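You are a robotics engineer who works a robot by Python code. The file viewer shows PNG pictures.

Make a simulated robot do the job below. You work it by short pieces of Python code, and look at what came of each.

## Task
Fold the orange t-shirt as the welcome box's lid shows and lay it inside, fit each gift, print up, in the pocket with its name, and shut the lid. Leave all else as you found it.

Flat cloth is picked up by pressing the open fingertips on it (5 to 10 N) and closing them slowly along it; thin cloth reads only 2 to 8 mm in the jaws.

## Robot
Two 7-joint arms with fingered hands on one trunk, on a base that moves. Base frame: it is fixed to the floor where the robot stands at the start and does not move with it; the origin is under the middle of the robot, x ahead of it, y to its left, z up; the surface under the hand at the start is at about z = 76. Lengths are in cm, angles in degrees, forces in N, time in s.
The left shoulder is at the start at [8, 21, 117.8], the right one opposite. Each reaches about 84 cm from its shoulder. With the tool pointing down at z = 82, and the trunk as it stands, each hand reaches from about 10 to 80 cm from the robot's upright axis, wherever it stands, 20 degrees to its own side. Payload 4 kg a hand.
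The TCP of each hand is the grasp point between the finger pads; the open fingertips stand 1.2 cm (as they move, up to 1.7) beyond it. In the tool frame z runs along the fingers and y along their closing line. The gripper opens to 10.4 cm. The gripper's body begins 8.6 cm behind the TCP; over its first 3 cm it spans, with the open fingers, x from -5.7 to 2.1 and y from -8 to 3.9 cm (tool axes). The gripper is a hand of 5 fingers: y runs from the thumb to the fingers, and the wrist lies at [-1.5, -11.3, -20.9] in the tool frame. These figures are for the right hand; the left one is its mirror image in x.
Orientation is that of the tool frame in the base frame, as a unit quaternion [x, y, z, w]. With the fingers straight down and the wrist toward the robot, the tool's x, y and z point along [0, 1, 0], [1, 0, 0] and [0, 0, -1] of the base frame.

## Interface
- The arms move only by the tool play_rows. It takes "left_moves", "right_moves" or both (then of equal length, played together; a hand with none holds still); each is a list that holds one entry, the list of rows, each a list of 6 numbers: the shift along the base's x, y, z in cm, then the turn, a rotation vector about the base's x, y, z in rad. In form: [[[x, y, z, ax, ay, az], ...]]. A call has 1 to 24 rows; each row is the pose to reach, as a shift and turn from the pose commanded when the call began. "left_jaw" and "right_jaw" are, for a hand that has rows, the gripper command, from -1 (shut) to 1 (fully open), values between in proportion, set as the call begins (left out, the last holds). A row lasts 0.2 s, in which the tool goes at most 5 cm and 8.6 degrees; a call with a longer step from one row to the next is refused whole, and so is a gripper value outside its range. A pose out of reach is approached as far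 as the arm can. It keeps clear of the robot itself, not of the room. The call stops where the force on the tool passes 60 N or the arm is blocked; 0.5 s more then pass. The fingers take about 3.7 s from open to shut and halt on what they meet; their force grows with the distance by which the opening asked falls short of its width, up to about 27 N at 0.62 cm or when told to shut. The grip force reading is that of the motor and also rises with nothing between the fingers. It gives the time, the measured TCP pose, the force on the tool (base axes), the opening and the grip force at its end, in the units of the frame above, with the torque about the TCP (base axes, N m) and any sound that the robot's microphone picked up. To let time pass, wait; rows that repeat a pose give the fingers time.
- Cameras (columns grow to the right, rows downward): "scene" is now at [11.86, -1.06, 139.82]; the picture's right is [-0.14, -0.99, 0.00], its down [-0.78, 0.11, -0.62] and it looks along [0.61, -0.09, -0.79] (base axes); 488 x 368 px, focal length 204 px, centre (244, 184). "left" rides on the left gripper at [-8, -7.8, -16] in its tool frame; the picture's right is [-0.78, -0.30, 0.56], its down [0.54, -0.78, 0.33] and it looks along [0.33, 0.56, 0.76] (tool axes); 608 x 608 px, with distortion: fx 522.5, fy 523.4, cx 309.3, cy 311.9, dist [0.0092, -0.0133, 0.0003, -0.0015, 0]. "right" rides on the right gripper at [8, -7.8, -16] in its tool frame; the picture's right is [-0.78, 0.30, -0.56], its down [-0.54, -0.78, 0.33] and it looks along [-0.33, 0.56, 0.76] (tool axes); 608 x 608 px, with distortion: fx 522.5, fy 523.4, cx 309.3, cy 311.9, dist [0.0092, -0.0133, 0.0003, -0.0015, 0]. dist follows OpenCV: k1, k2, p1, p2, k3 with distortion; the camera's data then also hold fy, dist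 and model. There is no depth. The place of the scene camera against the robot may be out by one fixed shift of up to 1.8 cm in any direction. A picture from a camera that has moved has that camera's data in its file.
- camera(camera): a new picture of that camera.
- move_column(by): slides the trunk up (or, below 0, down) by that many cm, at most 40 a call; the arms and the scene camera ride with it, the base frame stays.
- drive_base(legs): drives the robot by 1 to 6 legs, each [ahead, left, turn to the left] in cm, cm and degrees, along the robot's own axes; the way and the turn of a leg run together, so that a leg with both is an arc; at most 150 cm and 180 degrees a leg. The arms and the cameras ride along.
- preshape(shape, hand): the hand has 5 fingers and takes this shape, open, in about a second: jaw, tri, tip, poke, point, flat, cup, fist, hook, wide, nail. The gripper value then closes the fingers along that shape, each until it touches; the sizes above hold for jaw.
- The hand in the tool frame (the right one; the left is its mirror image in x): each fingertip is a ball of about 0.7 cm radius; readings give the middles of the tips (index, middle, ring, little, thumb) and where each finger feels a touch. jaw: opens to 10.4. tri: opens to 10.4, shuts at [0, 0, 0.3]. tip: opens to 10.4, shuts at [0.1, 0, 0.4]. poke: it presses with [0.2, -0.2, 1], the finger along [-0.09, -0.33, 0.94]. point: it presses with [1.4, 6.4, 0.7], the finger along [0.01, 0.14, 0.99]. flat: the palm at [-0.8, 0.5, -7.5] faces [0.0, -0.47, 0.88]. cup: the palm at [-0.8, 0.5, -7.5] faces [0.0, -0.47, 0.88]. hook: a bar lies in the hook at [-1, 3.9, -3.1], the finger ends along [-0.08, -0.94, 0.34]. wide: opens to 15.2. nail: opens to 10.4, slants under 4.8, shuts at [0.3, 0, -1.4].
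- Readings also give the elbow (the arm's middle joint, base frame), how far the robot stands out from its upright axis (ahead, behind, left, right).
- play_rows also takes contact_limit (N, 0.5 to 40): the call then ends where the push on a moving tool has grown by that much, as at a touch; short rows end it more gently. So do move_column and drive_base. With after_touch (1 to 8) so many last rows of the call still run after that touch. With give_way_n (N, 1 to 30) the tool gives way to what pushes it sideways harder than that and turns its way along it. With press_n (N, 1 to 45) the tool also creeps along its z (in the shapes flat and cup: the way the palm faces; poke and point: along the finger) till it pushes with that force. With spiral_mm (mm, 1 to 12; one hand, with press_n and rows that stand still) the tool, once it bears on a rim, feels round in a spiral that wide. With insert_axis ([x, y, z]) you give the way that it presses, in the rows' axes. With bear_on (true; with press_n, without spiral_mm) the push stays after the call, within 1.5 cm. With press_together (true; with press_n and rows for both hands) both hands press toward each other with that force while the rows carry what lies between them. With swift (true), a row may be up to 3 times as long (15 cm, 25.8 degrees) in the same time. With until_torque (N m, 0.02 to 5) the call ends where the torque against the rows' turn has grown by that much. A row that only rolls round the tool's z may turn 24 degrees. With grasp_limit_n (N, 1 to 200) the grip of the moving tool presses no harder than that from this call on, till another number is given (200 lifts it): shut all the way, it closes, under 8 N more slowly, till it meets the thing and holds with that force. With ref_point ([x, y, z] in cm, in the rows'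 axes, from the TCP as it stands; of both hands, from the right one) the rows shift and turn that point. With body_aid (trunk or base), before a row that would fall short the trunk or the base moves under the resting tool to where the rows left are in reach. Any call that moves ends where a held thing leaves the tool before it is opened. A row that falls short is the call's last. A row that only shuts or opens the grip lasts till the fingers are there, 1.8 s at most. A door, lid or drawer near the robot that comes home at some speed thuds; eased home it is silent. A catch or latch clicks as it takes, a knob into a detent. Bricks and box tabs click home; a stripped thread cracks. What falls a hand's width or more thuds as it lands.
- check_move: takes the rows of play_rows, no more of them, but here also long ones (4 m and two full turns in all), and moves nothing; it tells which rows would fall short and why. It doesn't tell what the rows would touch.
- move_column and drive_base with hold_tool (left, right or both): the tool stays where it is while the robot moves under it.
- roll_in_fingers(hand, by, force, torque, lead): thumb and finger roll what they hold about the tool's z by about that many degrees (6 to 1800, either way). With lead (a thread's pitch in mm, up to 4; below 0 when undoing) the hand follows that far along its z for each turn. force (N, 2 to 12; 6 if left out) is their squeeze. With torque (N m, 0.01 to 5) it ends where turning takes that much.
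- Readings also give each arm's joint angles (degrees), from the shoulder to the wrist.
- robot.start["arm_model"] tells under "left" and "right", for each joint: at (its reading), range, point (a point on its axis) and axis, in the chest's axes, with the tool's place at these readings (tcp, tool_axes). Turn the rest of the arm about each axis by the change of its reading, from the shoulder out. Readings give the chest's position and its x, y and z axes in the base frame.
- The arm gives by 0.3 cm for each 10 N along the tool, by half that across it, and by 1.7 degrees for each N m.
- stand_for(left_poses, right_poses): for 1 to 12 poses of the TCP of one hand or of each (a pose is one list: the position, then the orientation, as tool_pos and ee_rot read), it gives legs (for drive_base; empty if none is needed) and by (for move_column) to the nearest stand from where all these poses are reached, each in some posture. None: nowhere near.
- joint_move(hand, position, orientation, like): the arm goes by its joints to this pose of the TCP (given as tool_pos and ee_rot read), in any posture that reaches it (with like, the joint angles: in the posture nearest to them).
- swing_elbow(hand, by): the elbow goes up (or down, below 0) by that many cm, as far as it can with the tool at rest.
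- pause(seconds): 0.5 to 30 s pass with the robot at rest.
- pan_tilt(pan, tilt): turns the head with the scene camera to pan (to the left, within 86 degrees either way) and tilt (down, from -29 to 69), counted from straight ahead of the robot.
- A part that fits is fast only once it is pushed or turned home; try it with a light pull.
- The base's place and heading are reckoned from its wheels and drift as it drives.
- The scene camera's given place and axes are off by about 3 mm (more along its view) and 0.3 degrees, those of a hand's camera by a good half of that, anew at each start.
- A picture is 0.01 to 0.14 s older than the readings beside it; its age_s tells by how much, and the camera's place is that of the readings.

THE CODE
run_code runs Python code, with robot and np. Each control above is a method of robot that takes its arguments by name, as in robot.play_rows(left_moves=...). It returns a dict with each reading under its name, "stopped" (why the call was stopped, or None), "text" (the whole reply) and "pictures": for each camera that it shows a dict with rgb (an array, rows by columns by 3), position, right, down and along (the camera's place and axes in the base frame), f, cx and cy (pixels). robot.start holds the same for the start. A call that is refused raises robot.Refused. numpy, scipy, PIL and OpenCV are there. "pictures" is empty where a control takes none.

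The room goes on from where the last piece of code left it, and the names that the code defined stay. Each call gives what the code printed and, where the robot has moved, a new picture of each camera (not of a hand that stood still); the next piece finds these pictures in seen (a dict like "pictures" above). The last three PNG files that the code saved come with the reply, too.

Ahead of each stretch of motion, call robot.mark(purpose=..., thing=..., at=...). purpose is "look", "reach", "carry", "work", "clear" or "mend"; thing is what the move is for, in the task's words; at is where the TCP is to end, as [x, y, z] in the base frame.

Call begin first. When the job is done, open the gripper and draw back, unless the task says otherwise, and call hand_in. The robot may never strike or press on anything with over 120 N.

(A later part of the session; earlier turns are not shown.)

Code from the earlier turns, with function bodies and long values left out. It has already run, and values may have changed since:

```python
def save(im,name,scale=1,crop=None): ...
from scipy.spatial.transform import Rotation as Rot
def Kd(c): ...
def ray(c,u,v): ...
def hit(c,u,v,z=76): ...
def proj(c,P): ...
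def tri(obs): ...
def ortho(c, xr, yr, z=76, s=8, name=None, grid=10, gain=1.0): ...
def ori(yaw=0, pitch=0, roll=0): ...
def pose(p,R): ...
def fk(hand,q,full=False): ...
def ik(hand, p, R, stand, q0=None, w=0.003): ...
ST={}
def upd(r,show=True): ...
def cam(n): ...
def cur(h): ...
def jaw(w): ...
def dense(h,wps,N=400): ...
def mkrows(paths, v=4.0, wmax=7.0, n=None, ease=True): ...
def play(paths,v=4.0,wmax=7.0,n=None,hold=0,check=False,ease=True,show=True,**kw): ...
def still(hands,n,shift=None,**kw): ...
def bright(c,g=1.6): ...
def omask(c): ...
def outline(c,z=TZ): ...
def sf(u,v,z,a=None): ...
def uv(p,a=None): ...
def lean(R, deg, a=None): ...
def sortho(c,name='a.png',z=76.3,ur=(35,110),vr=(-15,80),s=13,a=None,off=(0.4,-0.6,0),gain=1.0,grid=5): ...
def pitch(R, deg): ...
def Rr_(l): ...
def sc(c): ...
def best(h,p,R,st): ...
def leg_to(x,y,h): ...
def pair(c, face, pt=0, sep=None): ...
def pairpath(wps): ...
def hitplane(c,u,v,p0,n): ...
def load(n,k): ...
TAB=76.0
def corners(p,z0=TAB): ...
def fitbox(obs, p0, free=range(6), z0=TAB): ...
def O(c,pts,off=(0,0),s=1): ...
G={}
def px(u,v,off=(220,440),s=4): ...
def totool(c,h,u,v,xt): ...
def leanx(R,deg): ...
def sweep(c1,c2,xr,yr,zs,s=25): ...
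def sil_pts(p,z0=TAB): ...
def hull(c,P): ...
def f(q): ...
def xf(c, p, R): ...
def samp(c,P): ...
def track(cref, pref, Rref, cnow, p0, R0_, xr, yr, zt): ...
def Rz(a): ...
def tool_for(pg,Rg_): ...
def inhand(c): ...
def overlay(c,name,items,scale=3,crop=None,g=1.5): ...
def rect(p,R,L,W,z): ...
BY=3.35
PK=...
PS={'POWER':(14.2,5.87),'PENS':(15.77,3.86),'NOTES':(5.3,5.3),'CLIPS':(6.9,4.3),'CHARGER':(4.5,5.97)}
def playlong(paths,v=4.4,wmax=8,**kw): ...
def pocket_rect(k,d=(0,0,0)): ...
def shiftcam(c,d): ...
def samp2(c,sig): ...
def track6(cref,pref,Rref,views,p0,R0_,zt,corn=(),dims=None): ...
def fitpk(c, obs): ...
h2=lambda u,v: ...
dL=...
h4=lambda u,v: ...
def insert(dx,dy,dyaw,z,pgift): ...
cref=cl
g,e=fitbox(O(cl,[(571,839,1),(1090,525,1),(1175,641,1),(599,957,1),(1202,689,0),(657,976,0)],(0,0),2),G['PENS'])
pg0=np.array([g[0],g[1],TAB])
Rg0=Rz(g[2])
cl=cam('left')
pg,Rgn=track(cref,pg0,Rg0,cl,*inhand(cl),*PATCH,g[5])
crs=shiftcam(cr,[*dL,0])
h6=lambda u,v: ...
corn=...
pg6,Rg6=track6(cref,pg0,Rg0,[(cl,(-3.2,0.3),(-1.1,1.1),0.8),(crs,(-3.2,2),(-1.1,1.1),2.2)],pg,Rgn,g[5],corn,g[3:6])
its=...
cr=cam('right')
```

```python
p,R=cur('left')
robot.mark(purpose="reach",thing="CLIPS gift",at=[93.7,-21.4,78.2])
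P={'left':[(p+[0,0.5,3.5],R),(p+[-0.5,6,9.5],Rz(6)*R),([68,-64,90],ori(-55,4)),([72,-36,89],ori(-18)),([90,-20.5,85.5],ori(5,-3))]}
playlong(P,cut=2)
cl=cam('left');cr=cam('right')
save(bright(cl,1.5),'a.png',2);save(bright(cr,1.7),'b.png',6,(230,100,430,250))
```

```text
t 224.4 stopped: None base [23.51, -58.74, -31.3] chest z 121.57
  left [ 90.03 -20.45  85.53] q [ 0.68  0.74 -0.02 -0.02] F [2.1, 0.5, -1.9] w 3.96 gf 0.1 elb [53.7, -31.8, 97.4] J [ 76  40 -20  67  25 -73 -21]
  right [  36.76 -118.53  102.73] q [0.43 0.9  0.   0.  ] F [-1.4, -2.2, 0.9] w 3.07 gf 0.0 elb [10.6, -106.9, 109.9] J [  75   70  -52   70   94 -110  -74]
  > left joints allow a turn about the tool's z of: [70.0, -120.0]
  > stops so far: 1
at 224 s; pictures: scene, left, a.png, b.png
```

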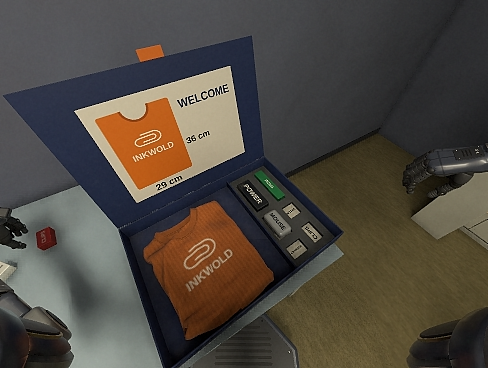

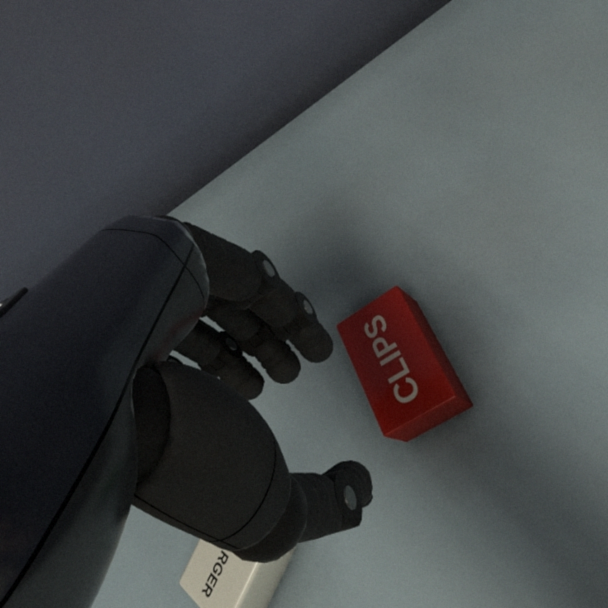

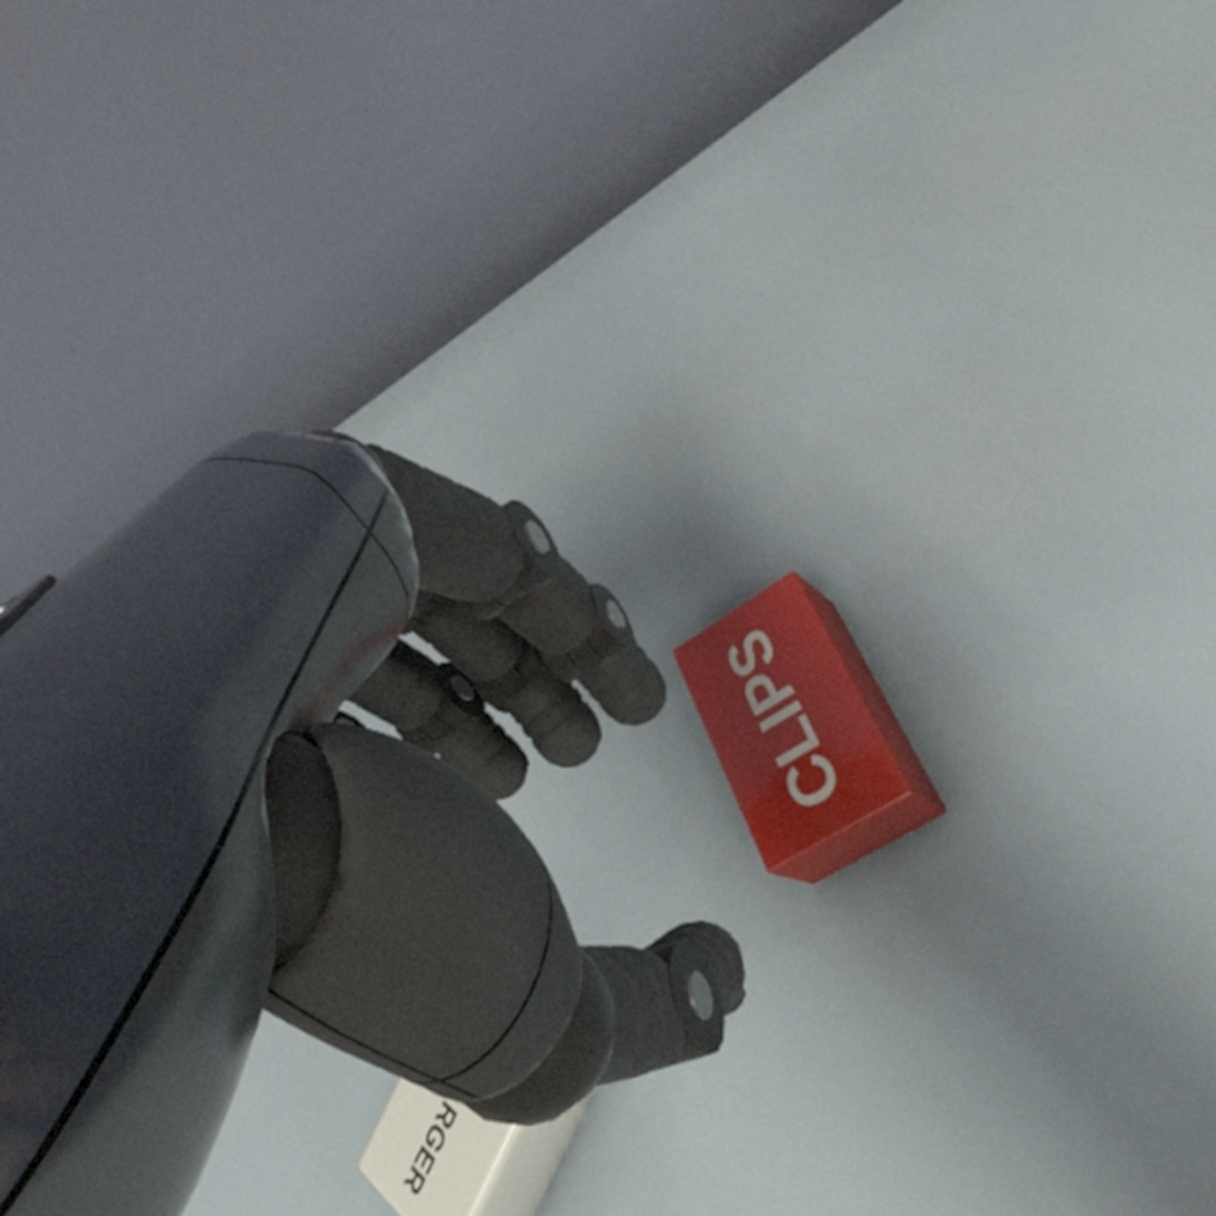

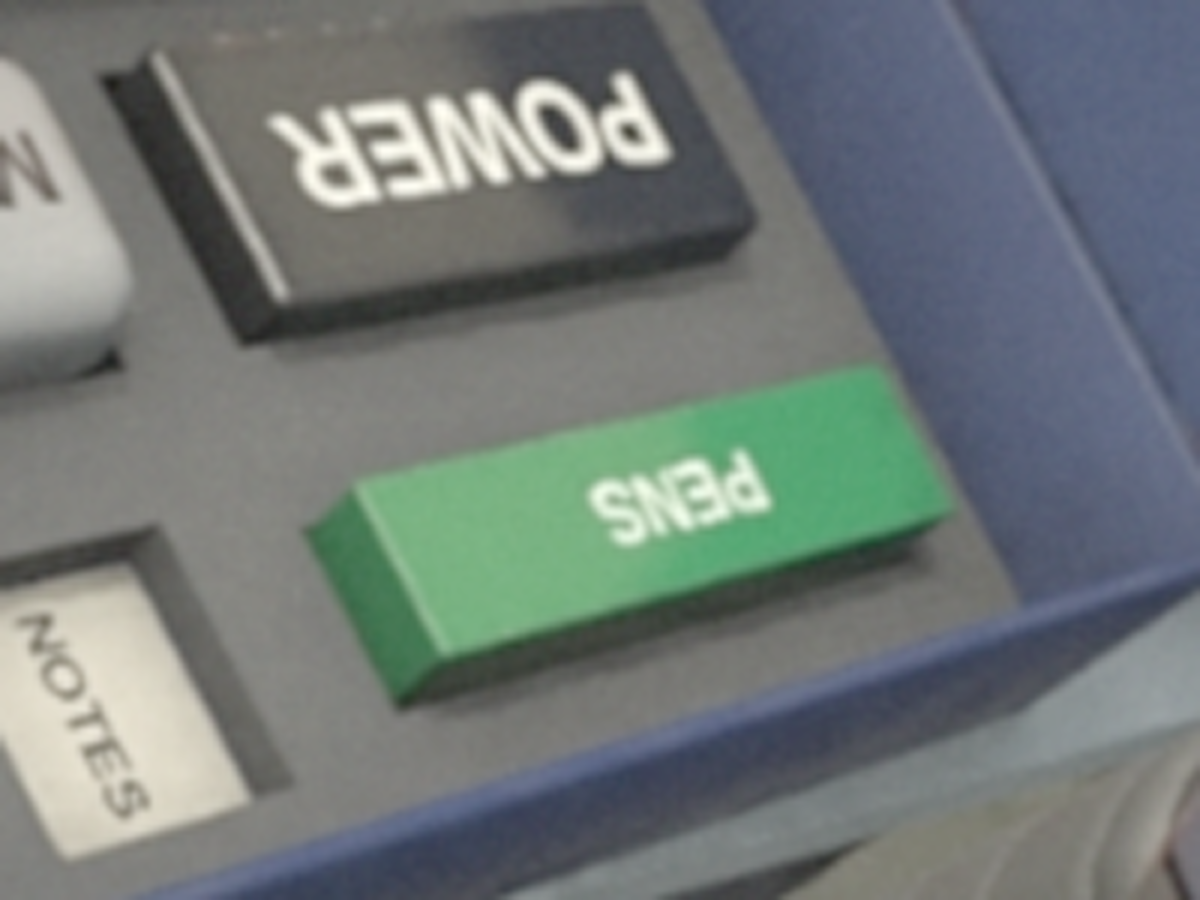

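```python
cref=cl
g,e=fitbox(O(cl,[(673,651,1),(795,571,1),(912,790,1),(768,869,1),(947,811,0),(811,884,0),(834,604,0)],(0,0),2),G['CLIPS']);print(g,e);G['CLIPS']=g
Rg=ori(g[2],-4)
tg=np.array([g[0]+0.15,g[1]+0.05,78.15])
play({'left':[(tg+[-0.3,0.1,3.6],Rg),(tg,Rg)]},n=11,show=False,left_jaw=jaw(8.0))
r=still(['left'],3,left_jaw=-1,grasp_limit_n=10)
print(ST['left_fingertips'])
cG=cam('left');pG,RG=cur('left')
pg0=np.array([g[0],g[1],TAB]);Rg0=Rz(g[2]);PATCH=((-2.2,2.6),(-1.2,0.8))
pg,Rgn=track(cref,pg0,Rg0,cG,pg0,Rg0,*PATCH,g[5])
IN=(RG.inv().apply(pg-pG),RG.inv()*Rgn);print(pg,Rgn.as_euler('xyz',degrees=True),IN[0])
overlay(cG,'a.png',[(rect(pg,Rgn,g[3],g[4],z),(0,255,255)) for z in (0,g[5])],scale=3,crop=(180,240,520,600),g=1.7)
```

```text
[ 93.53 -21.49   5.01   6.45   3.94   2.71] 0.4345554788819761
t 228.7 stopped: None base [23.51, -58.74, -31.3] chest z 121.57
  left [ 93.69 -21.45  78.12] q [ 0.68  0.74 -0.02 -0.03] F [1.8, -0.1, -1.8] w 6.1 gf 10.1 elb [55.9, -32.6, 98.3] J [ 70  43 -20  48  25 -58 -22]
  right [  36.77 -118.52  102.73] q [0.43 0.9  0.   0.  ] F [-1.4, -2.3, 0.9] w 3.07 gf 0.1 elb [10.6, -106.9, 109.9] J [  75   69  -52   70   94 -110  -74]
  > left_mean force: [1.6, -0.17, -1.68]
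  > left_touch: [[-0.58, 3.32, 0.53], [1.13, 3.42, 0.5], -, -, [0.0, -3.3, 0.25]]
  > right_mean force: [-1.32, -2.25, 0.89]
  > left joints allow a turn about the tool's z of: [40.0, -90.0]
  > stops so far: 1
[[-0.51, 3.92, 0.44], [1.1, 3.95, 0.38], [2.71, 3.35, 0.07], [4.22, 3.53, -1.23], [-0.02, -3.84, 0.31]]
track [0.29 0.03 0.26] 0.979
[ 93.82 -21.43  76.  ] [0.   0.   5.27] [-0.01  0.27  2.11]
at 229 s; pictures: scene, left, a.png
```

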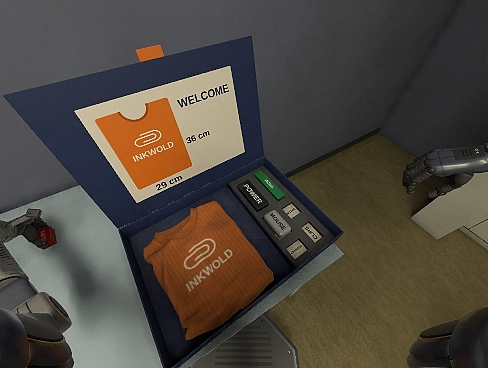

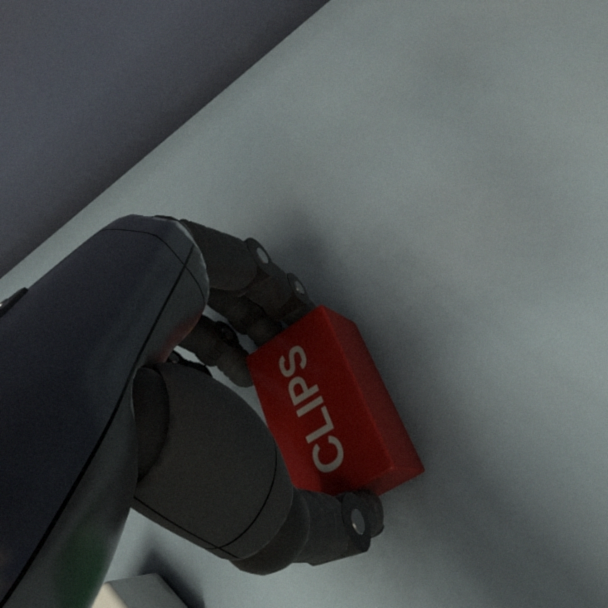

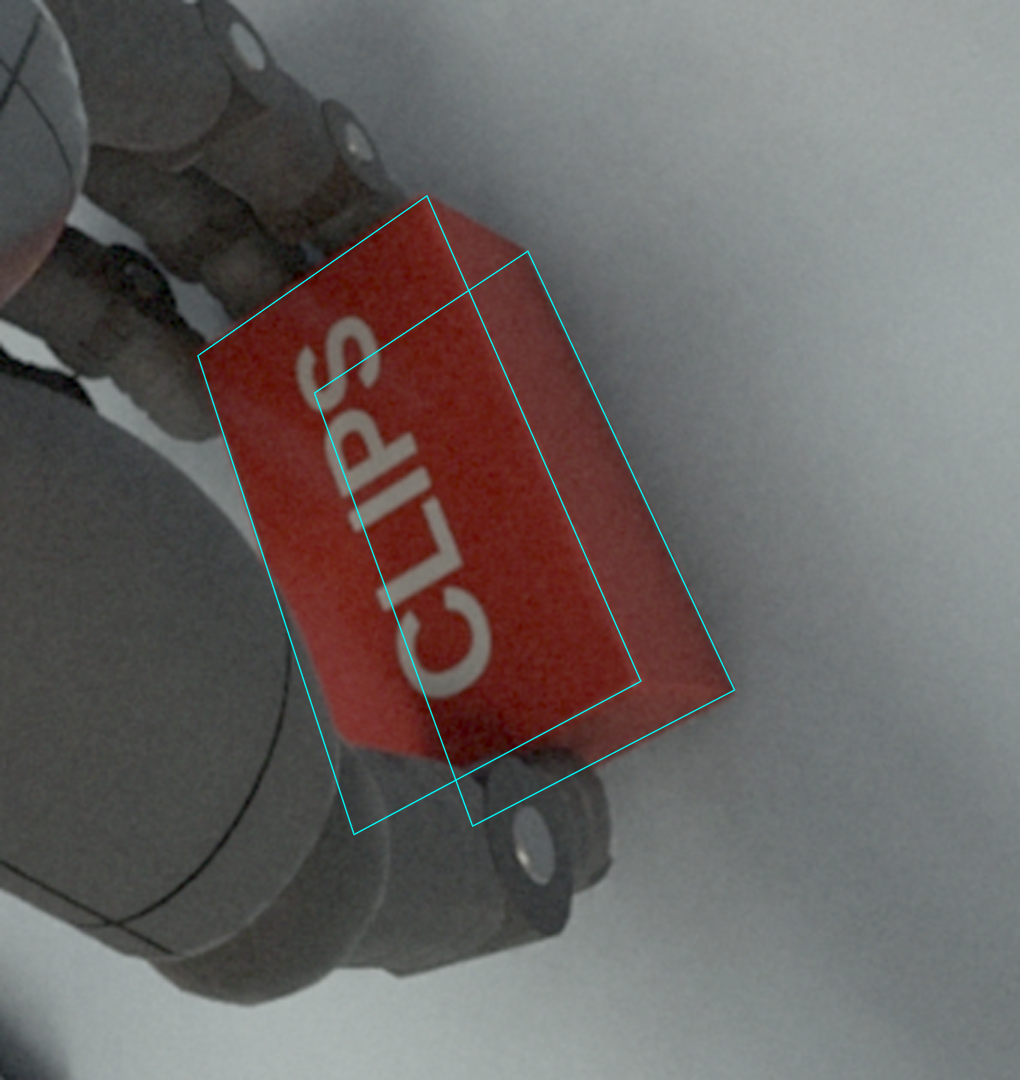

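```python
Rgt=Rz(BY)*Rot.from_euler('y',1.5,degrees=True)
pt,Rt=tool_for([PK['CLIPS'][0]+0.25,PK['CLIPS'][1],79.2],Rgt);print(pt,Rt.apply([0,0,1]))
def chk(h,p,R): 
    t=robot.check_move(**{h+'_moves':[[list(np.array(p)-cur(h)[0])+list((R*cur(h)[1].inv()).as_rotvec())]]})['text'];print(t);return 'every row is in reach' in t
P={'left':[(pG+[-0.5,0,5],Rg),([78,-29,88],ori(2,-3)),([71.5,-48,88.5],ori(-6,-3)),([66,-75,88.5],ori(-8,-4)),([pt[0]+2,pt[1]+3,87.5],Rt),(pt+[0.3,0.1,2.5],Rt),(pt,Rt)]}
P2={'left':P['left']+[(pt+[0,0,-2.3],Rt)]}
r=play(P2,v=4.4,wmax=8,check=True)
```

```text
[  48.2  -101.41   81.32] [-0.1  0.  -1. ]
check 29 every row is in reach
left fingertips at the last pose, as now bent (base frame): [[52.1, -101.8, 78.3], [52.0, -100.1, 78.3], [51.3, -98.5, 78.6], [51.5, -97.0, 79.9], [44.4, -101.6, 79.1]]
at 229 s; pictures: scene
```

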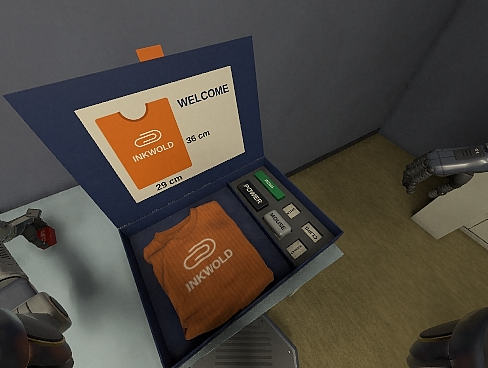

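```python
robot.mark(purpose="carry",thing="CLIPS gift",at=[float(pt[0]),float(pt[1]),79.2])
playlong(P,cut=2)
cl=cam('left');cr=cam('right')
pg,Rgn=track(cref,pg0,Rg0,cl,*inhand(cl),*PATCH,g[5]);print(pg,Rgn.as_euler('xyz',degrees=True))
its=[(rect(pg,Rgn,g[3],g[4],z),(0,255,255)) for z in (0,g[5])]+[(pocket_rect(k,(*dL,0)),(0,255,0)) for k in ('CLIPS','NOTES')]
overlay(cl,'a.png',its,scale=2,g=1.7);overlay(shiftcam(cr,[*dL,0]),'b.png',its,scale=5,crop=(60,120,300,320),g=1.7)
```

```text
t 236.1 stopped: None base [23.51, -58.73, -31.3] chest z 121.59
  left [  48.19 -101.39   81.36] q [ 0.69  0.72 -0.03 -0.03] F [0.1, -0.7, -2.5] w 5.99 gf 10.1 elb [44.8, -70.8, 106.9] J [-54  64 -40  21   5 -88 105]
  right [  36.71 -118.63  102.68] q [0.43 0.9  0.   0.  ] F [0.1, -2.6, 1.9] w 3.07 gf 0.0 elb [10.6, -106.9, 109.9] J [  75   69  -52   71   94 -110  -74]
  > left_touch: [[-0.6, 3.43, 0.38], [1.12, 3.26, 0.36], -, -, [-0.12, -3.24, 0.26]]
  > left joints allow a turn about the tool's z of: [150.0, 0.0]
  > stops so far: 1
track [0.01 0.03 0.96] 0.956
[  48.27 -101.36   79.24] [-0.17  1.47  4.14]
at 236 s; pictures: scene, left, a.png, b.png
```

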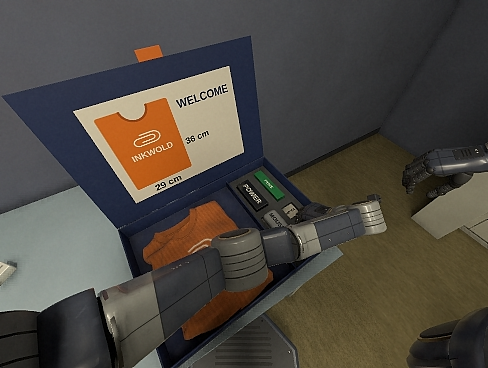

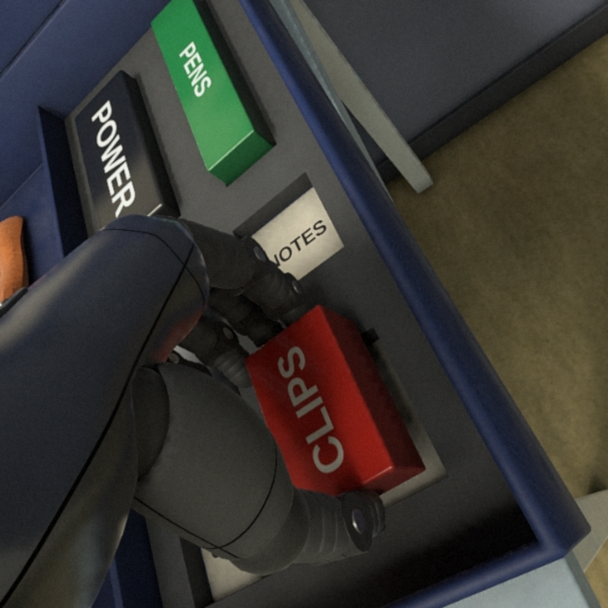

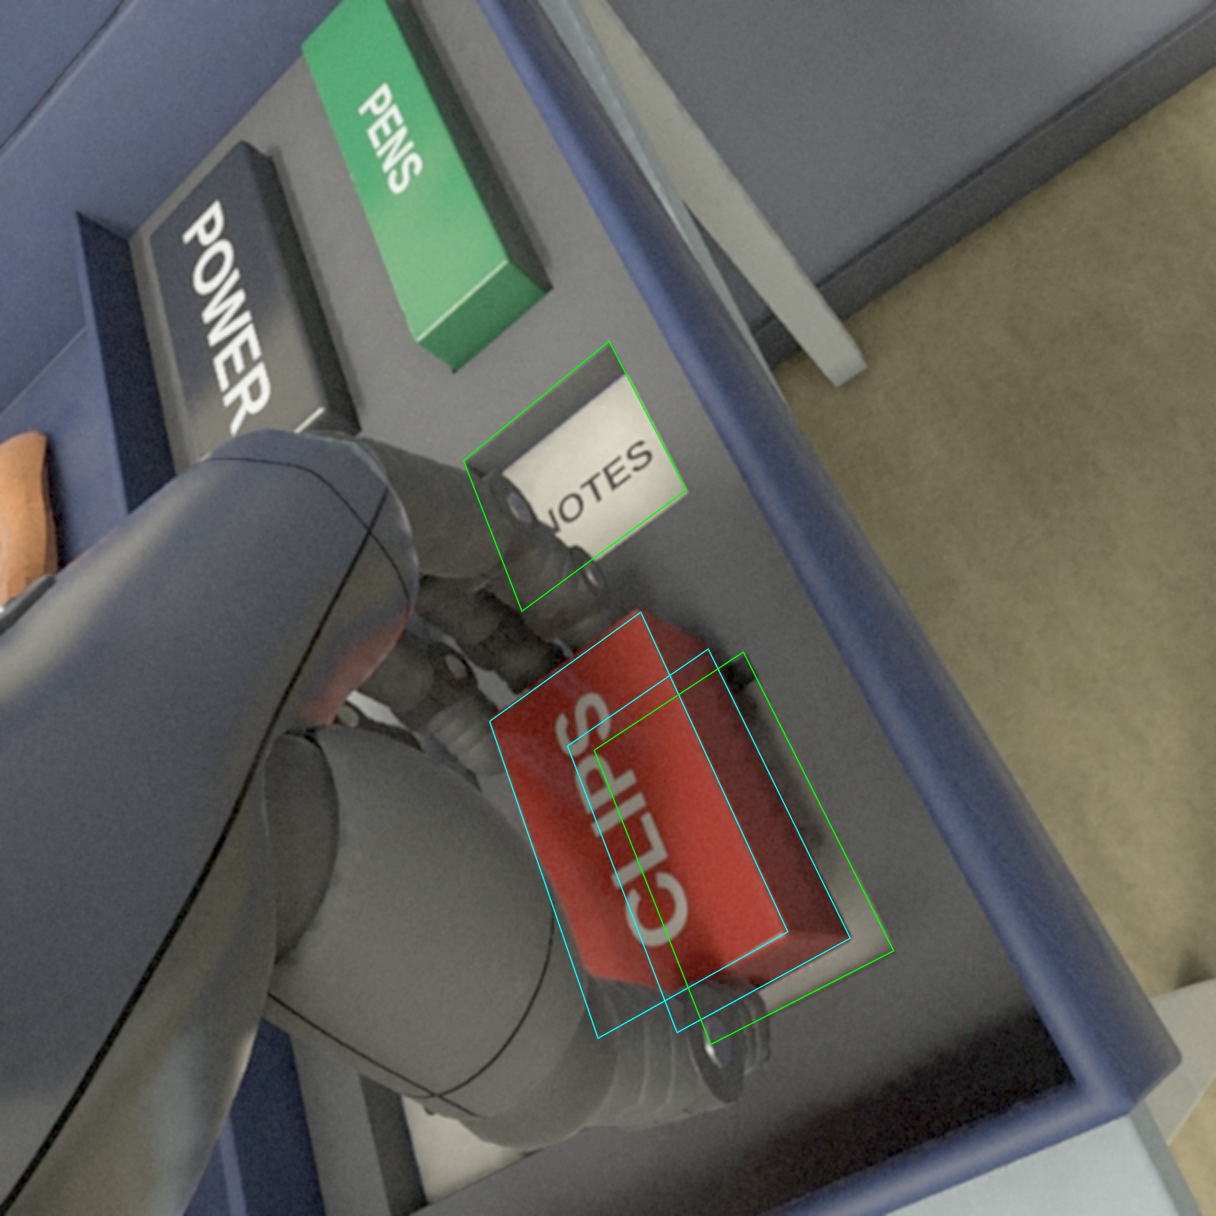

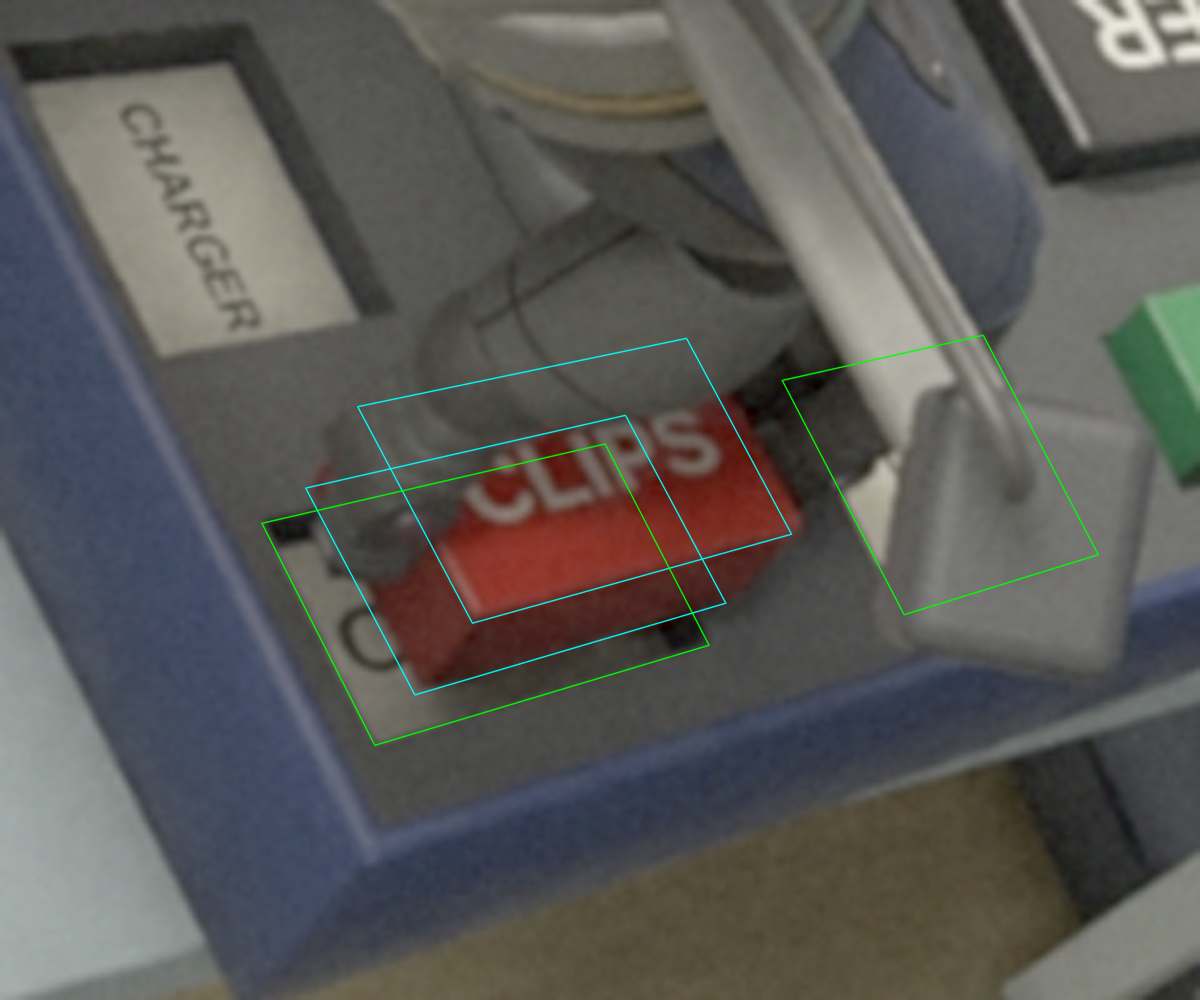

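```python
import inspect
print(pg, cur('left')[0])
print(PK, PS, G)
```

```text
[  48.27 -101.36   79.24] [  48.19 -101.39   81.36]
{'POWER': (71.49, -91.53), 'PENS': (71.96, -100.01), 'NOTES': (58.5, -100.83), 'CLIPS': (48.02, -101.4), 'CHARGER': (46.03, -93.05)} {'POWER': (14.2, 5.87), 'PENS': (15.77, 3.86), 'NOTES': (5.3, 5.3), 'CLIPS': (6.9, 4.3), 'CHARGER': (4.5, 5.97)} {'NOTES': array([64.24, -8.37, 18.86,  4.98,  4.94,  3.83]), 'CHARGER': array([ 88.4 ,  -8.62, -48.74,   5.62,   4.08,   2.78]), 'PENS': array([ 83.58, -23.38,  89.96,  15.45,   3.48,   2.69]), 'CLIPS': array([ 93.53, -21.49,   5.01,   6.45,   3.94,   2.71]), 'POWER': array([103.77, -30.6 ,  87.75,  13.83,   5.32,   2.52]), 'MOUSE': array([ 47.8 , -35.88,  94.32,   9.92,   5.52,   3.2 ])}
at 236 s; pictures: none, as the robot has not moved
```

```python
robot.mark(purpose='carry',thing='CLIPS gift',at=[48.19,-101.42,79.2])
r=insert(-0.03,-0.03,-0.7,79.2,pg)
print(r['text'])
cL=cam('left');cR=cam('right')
overlay(cR,'a.png',[(pocket_rect('CLIPS'),(255,255,0))],scale=2)
overlay(cL,'b.png',[(pocket_rect('CLIPS',(0.2,0,0)),(255,255,0))],scale=2)
```

```text
t 237.4 stopped: None base [23.51, -58.74, -31.3] chest z 121.59
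  left [  48.18 -101.46   79.25] q [ 0.69  0.72 -0.03 -0.04] F [2.6, -1.6, 1.2] w 6.03 gf 10.2 elb [43.8, -71.1, 107.2] J [-57  64 -40  15   5 -83 106]
  right [  36.7  -118.63  102.68] q [0.43 0.9  0.   0.  ] F [0.1, -2.6, 1.8] w 3.07 gf 0.1 elb [10.6, -106.9, 109.9] J [  75   69  -52   71   94 -110  -74]
  > left_touch: [[-0.63, 3.36, 0.48], [1.03, 3.46, 0.54], -, -, [-0.02, -3.35, 0.32]]
  > left joints allow a turn about the tool's z of: [150.0, 0.0]
  > stops so far: 1
t: 237.4
left_tool_pos: [48.18, -101.46, 79.25]
left_ee_rot: [0.691, 0.721, -0.032, -0.035]
left_ft_force: [2.6, -1.6, 1.2]
left_torque: [0.4, 0.24, 0.34]
left_gripper_width: 6.03
left_finger_force: 10.2
left_shape: jaw
left_fingertips: [[-0.59, 3.83, 0.38], [1.16, 4.02, 0.32], [2.72, 3.32, 0.11], [4.22, 3.53, -1.23], [-0.06, -3.79, 0.19]]
left_touch: [[-0.63, 3.36, 0.48], [1.03, 3.46, 0.54], -, -, [-0.02, -3.35, 0.32]]
left_joint angles: [-56.6, 64.2, -40.0, 14.7, 5.3, -83.1, 105.7]
left_elbow: [43.8, -71.1, 107.2]
right_tool_pos: [36.7, -118.63, 102.68]
right_ee_rot: [0.434, 0.901, 0.001, 0.0]
right_ft_force: [0.1, -2.6, 1.8]
right_torque: [0.24, 0.17, 0.0]
right_gripper_width: 3.07
right_finger_force: 0.1
right_shape: jaw
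right_fingertips: [[0.63, 2.2, 0.35], [-1.05, 2.2, 0.35], [-2.75, 2.24, 0.01], [-4.34, 2.51, -1.23], [0.0, -2.29, 0.3]]
right_joint angles: [74.6, 69.4, -51.7, 70.6, 94.1, -109.5, -73.6]
right_elbow: [10.6, -106.9, 109.9]
left joints allow a turn about the tool's z of: [150.0, 0.0]
trunk travel left (down, up): [-59.1, 24.9]
robot x, y, heading: [23.51, -58.74, -31.3]
stands out: [49.0, 27.0, 30.0, 61.0]
chest position: [23.79, -59.04, 121.59]
chest axes: [[0.855, -0.5186, -0.0022], [0.5186, 0.855, 0.0025], [0.0006, -0.0033, 1.0]]
head pan, tilt: [0.1, 52.0]
stops so far: 1
at 237 s; pictures: scene, left, a.png, b.png
```

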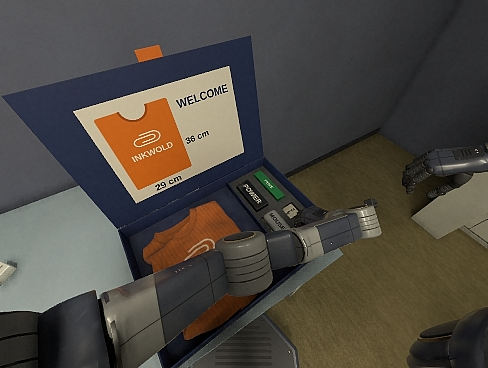

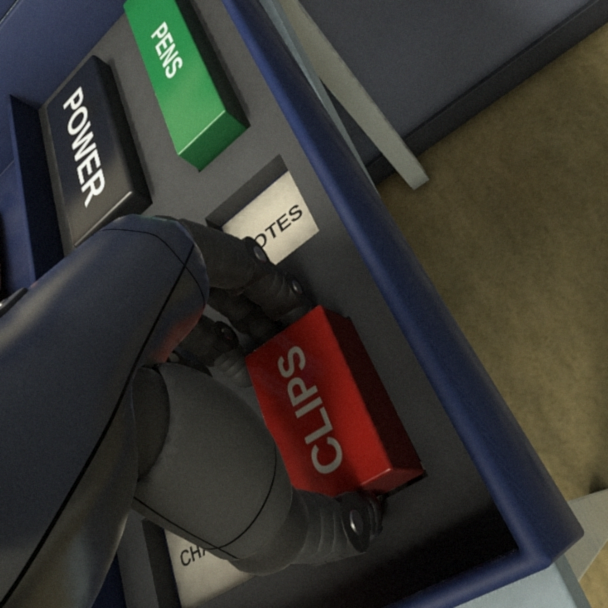

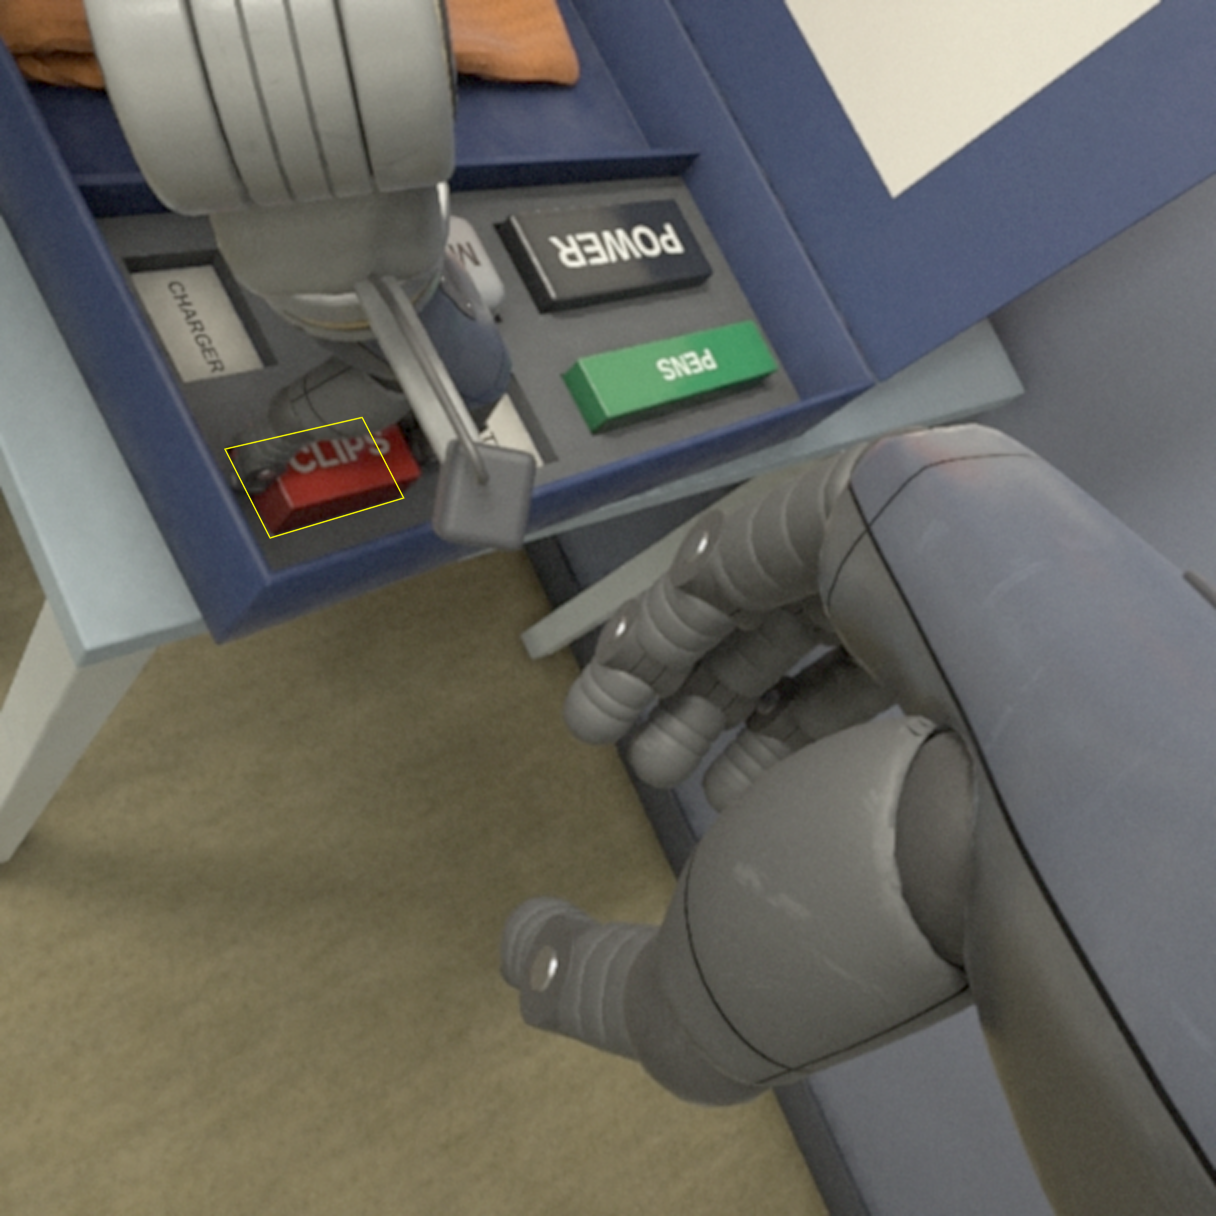

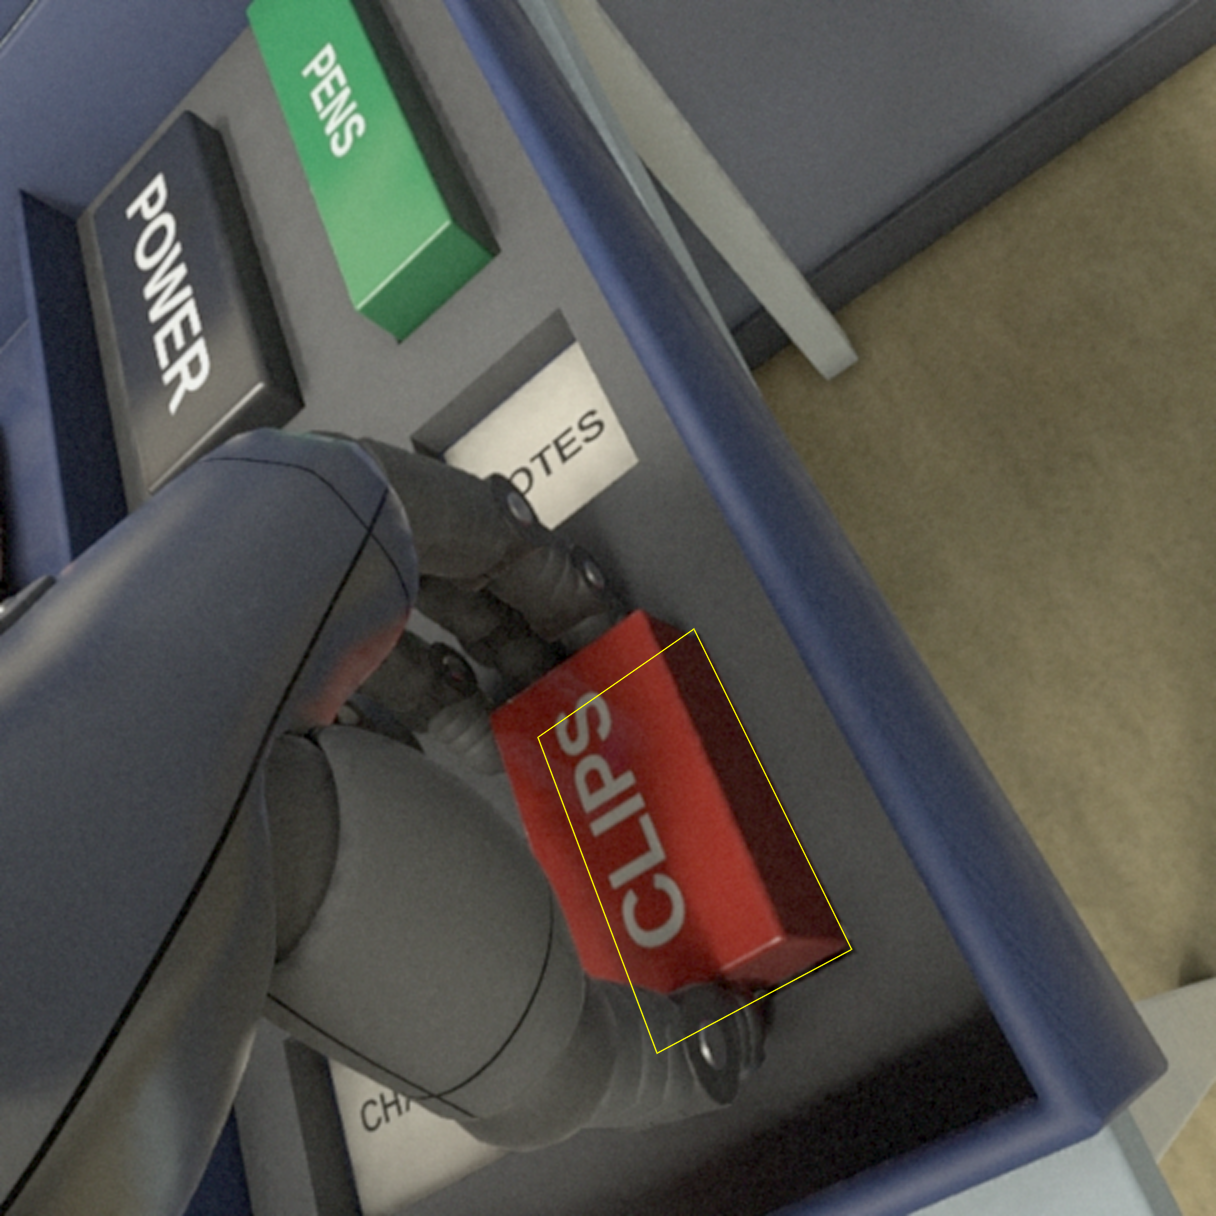

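```python
robot.mark(purpose='clear',thing='CLIPS gift',at=[48.3,-101.4,83])
r=still(['left'],2,shift={'left':[0.12,0,0.1]},left_jaw=jaw(7.0))
print([l for l in r['text'].split('\n') if 'touch' in l or 'sound' in l])
cL=cam('left');cR=cam('right')
overlay(cL,'b.png',[(pocket_rect('CLIPS',(0.2,0,0)),(255,255,0)),(rect(np.array([48.22,-101.4,76.6]),Rz(BY),6.45,3.94,2.71),(0,255,255))],scale=2)
```

```text
t 238.7 stopped: None base [23.51, -58.74, -31.3] chest z 121.59
  left [  48.22 -101.42   79.29] q [ 0.69  0.72 -0.03 -0.03] F [1.8, -2.1, 1.2] w 7.03 gf 0.1 elb [43.9, -71.0, 107.0] J [-56  64 -40  15   5 -83 106]
  right [  36.7  -118.63  102.68] q [0.43 0.9  0.   0.  ] F [0.1, -2.6, 1.8] w 3.07 gf 0.0 elb [10.6, -106.9, 109.9] J [  75   69  -52   70   94 -110  -74]
  > left_touch: [-, [0.69, 4.42, 1.16], -, -, -]
  > left joints allow a turn about the tool's z of: [150.0, 0.0]
  > stops so far: 1
['left_touch: [-, [0.69, 4.42, 1.16], -, -, -]']
at 239 s; pictures: scene, left, b.png
```

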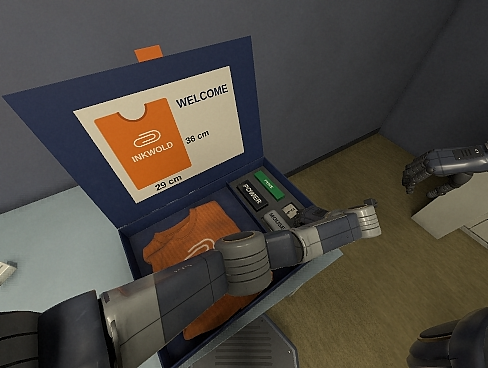

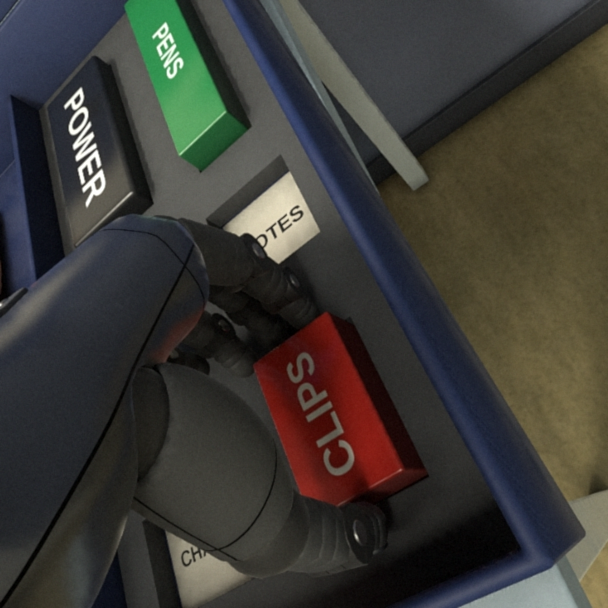

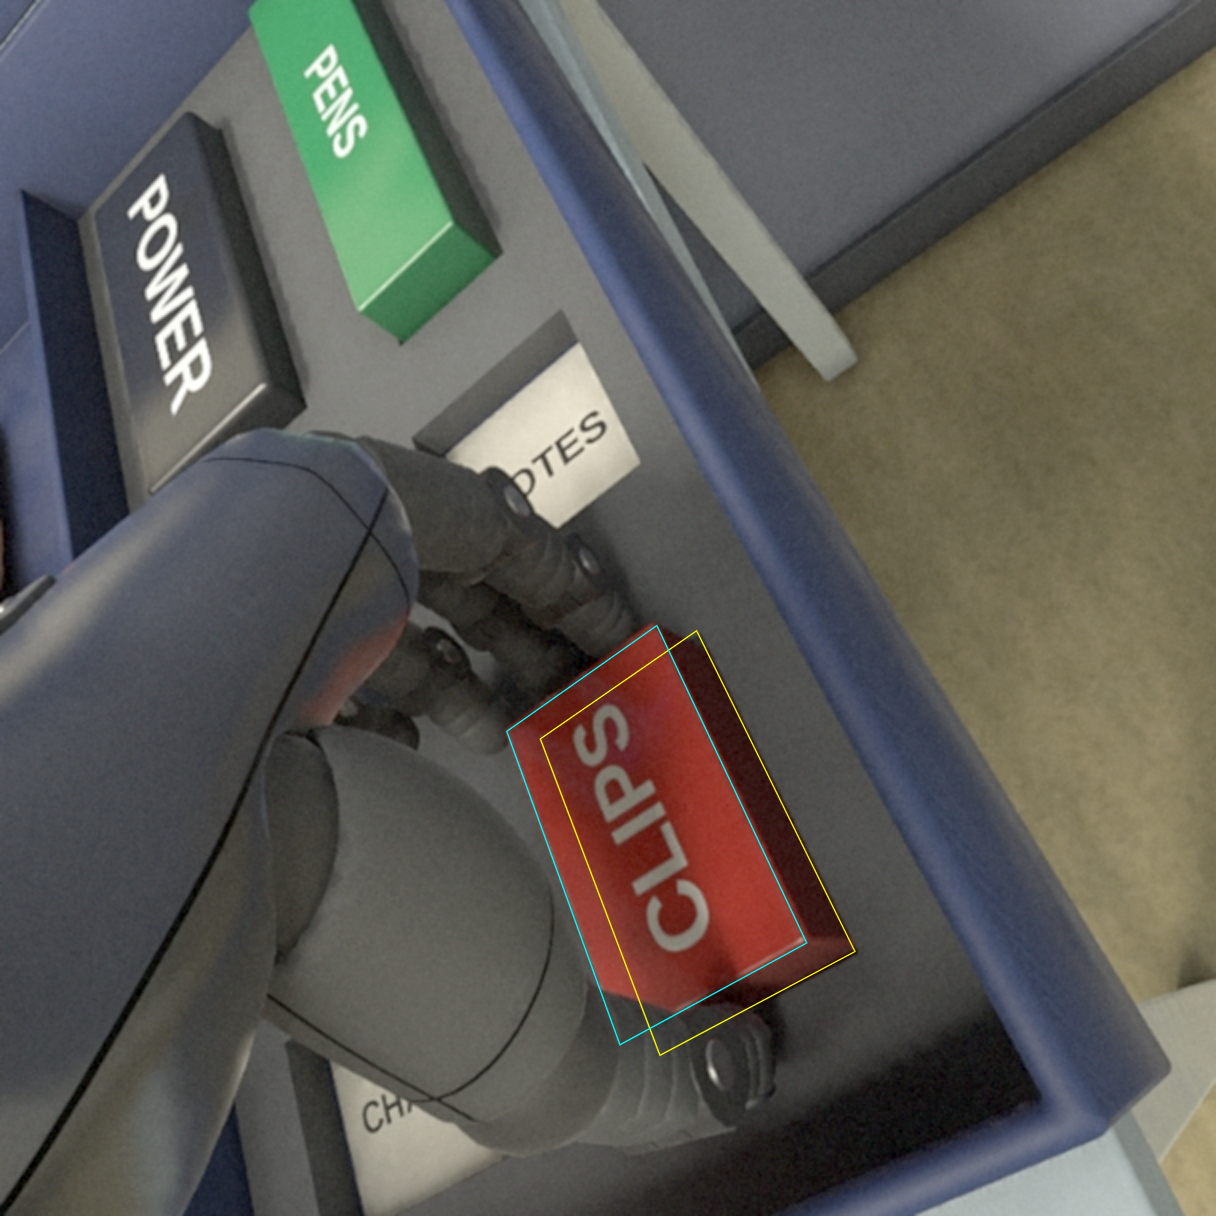

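```python
def toolhit(c,h,u,v,x0=0):
    p,R=cur(h);o=R.inv().apply(np.array(c['position'])-p)
    d=ray(c,u,v); d=d[1] if isinstance(d,tuple) else d
    d=R.inv().apply(np.ravel(d));return o+d*(x0-o[0])/d[0]
for u,v in [(502,960),(505,1000),(530,1022),(620,1057),(660,1092),(700,1105),(770,1085),(900,1020),(965,980)]:
    print('R',u,v,toolhit(cR,'right',u/2,v/2).round(1))
for u,v in [(775,1060),(755,1110),(730,1128),(640,1152),(585,1148),(530,1157),(470,1135),(420,1098),(280,1010)]:
    print('L',u,v,toolhit(cL,'left',u/2,v/2).round(1))
# front wall rim, inner edge, seen by the left and right cameras
for u,v in [(1045,1095),(820,1195)]: print('rim L',hit(cL,u/2,v/2,82.8))
for u,v in [(270,578),(20,85)]: print('rim R',hit(cR,u/2,v/2,82.8))
for yaw,pit,rol in [(41.3,-5,0),(-48.7,0,0),(-48.7,0,15),(-48.7,0,-15),(-48.7,10,15),(-48.7,10,-15)]:
    print(yaw,pit,rol,ori(yaw,pit,rol).apply([1.5,-11.3,-20.9]).round(1));chk('left',[87.7,-9,78.2],ori(yaw,pit,rol))
```

```text
R 502 960 [ 0.  -2.5  1.7]
R 505 1000 [ 0.  -3.3  1. ]
R 530 1022 [ 0.  -3.7 -0.2]
R 620 1057 [ 0.  -4.3 -3.1]
R 660 1092 [ 0.  -4.8 -4.3]
R 700 1105 [ 0.  -4.9 -5.2]
R 770 1085 [ 0.  -4.7 -6.3]
R 900 1020 [ 0.  -4.  -8.1]
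R 965 980 [ 0.  -3.7 -8.9]
L 775 1060 [ 0.  -4.3  2. ]
L 755 1110 [ 0.  -5.1  0.5]
L 730 1128 [ 0.  -5.3 -0.5]
L 640 1152 [ 0.  -5.5 -3.1]
L 585 1148 [ 0.  -5.4 -4.3]
L 530 1157 [ 0.  -5.5 -5.4]
L 470 1135 [ 0.  -5.2 -6.4]
L 420 1098 [ 0.  -4.8 -7. ]
L 280 1010 [ 0.  -3.9 -8.8]
rim L [  42.03 -106.8    82.8 ]
rim L [  41.86 -103.82   82.8 ]
rim R [  41.75 -106.93   82.8 ]
rim R [ 40.52 -85.88  82.8 ]
41.3 -5 0 [-8.1 -5.1 21.8]
every row is in reach
left fingertips at the last pose, as now bent (base frame): [[91.3, -6.7, 77.4], [90.3, -5.3, 77.4], [88.7, -4.4, 77.8], [88.0, -3.1, 79.0], [84.5, -11.9, 78.3]]
-48.7 0 0 [-6.3  9.5 20.9]
left hand would fall short: row 1 (row 1: joint 4 at its end (1 is at the shoulder); short by 4.7 cm and 2.0 degrees; no clear posture reaches the last pose from here; it does with the base 0.0 cm ahead and 10.0 to the left; it does with the tool turned by [20.0, -23.0, 0.0] degrees about the base axes; with body_aid the robot looks for a place from which the rows are in reach)
left fingertips at the last pose, as now bent (base frame): [[90.1, -12.6, 77.8], [91.5, -11.6, 77.8], [92.4, -10.0, 78.1], [93.6, -9.2, 79.4], [84.9, -5.8, 77.9]]
-48.7 0 15 [-10.4   5.9  20.6]
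every row is in reach
left fingertips at the last pose, as now bent (base frame): [[90.2, -12.6, 77.7], [91.5, -11.6, 78.1], [92.3, -10.1, 78.8], [93.3, -9.5, 80.5], [85.0, -5.7, 77.9]]
-48.7 0 -15 [-2.3 13.  19.8]
left hand would fall short: row 1 (row 1: joint 4 at its end (1 is at the shoulder); short by 9.7 cm and 6.0 degrees; no clear posture reaches the last pose from here; it does with the base 0.0 cm ahead and 20.0 to the left; with body_aid the robot looks for a place from which the rows are in reach)
left fingertips at the last pose, as now bent (base frame): [[90.1, -12.7, 78.0], [91.4, -11.7, 77.5], [92.3, -10.1, 77.4], [93.7, -9.1, 78.2], [84.9, -5.8, 77.9]]
-48.7 10 15 [-12.7   8.4  18.3]
left hand would fall short: row 1 (row 1: joint 4 at its end (1 is at the shoulder); short by 1.1 cm and 1.0 degrees; the last pose is in reach with the trunk moved by -5.0 cm; with body_aid the robot looks for a place from which the rows are in reach)
left fingertips at the last pose, as now bent (base frame): [[90.2, -12.6, 78.4], [91.5, -11.5, 78.9], [92.2, -9.9, 79.5], [93.0, -9.1, 81.1], [85.0, -5.8, 77.2]]
-48.7 10 -15 [-4.5 15.5 17.5]
left hand would fall short: row 1 (row 1: joint 4 at its end (1 is at the shoulder); short by 10.7 cm and 6.0 degrees; no clear posture reaches the last pose from here; it does with the base 0.0 cm ahead and 20.0 to the left; with body_aid the robot looks for a place from which the rows are in reach)
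left fingertips at the last pose, as now bent (base frame): [[90.1, -12.7, 78.7], [91.4, -11.7, 78.3], [92.3, -10.2, 78.0], [93.7, -9.0, 78.9], [84.9, -5.9, 77.2]]
at 239 s; pictures: scene
```

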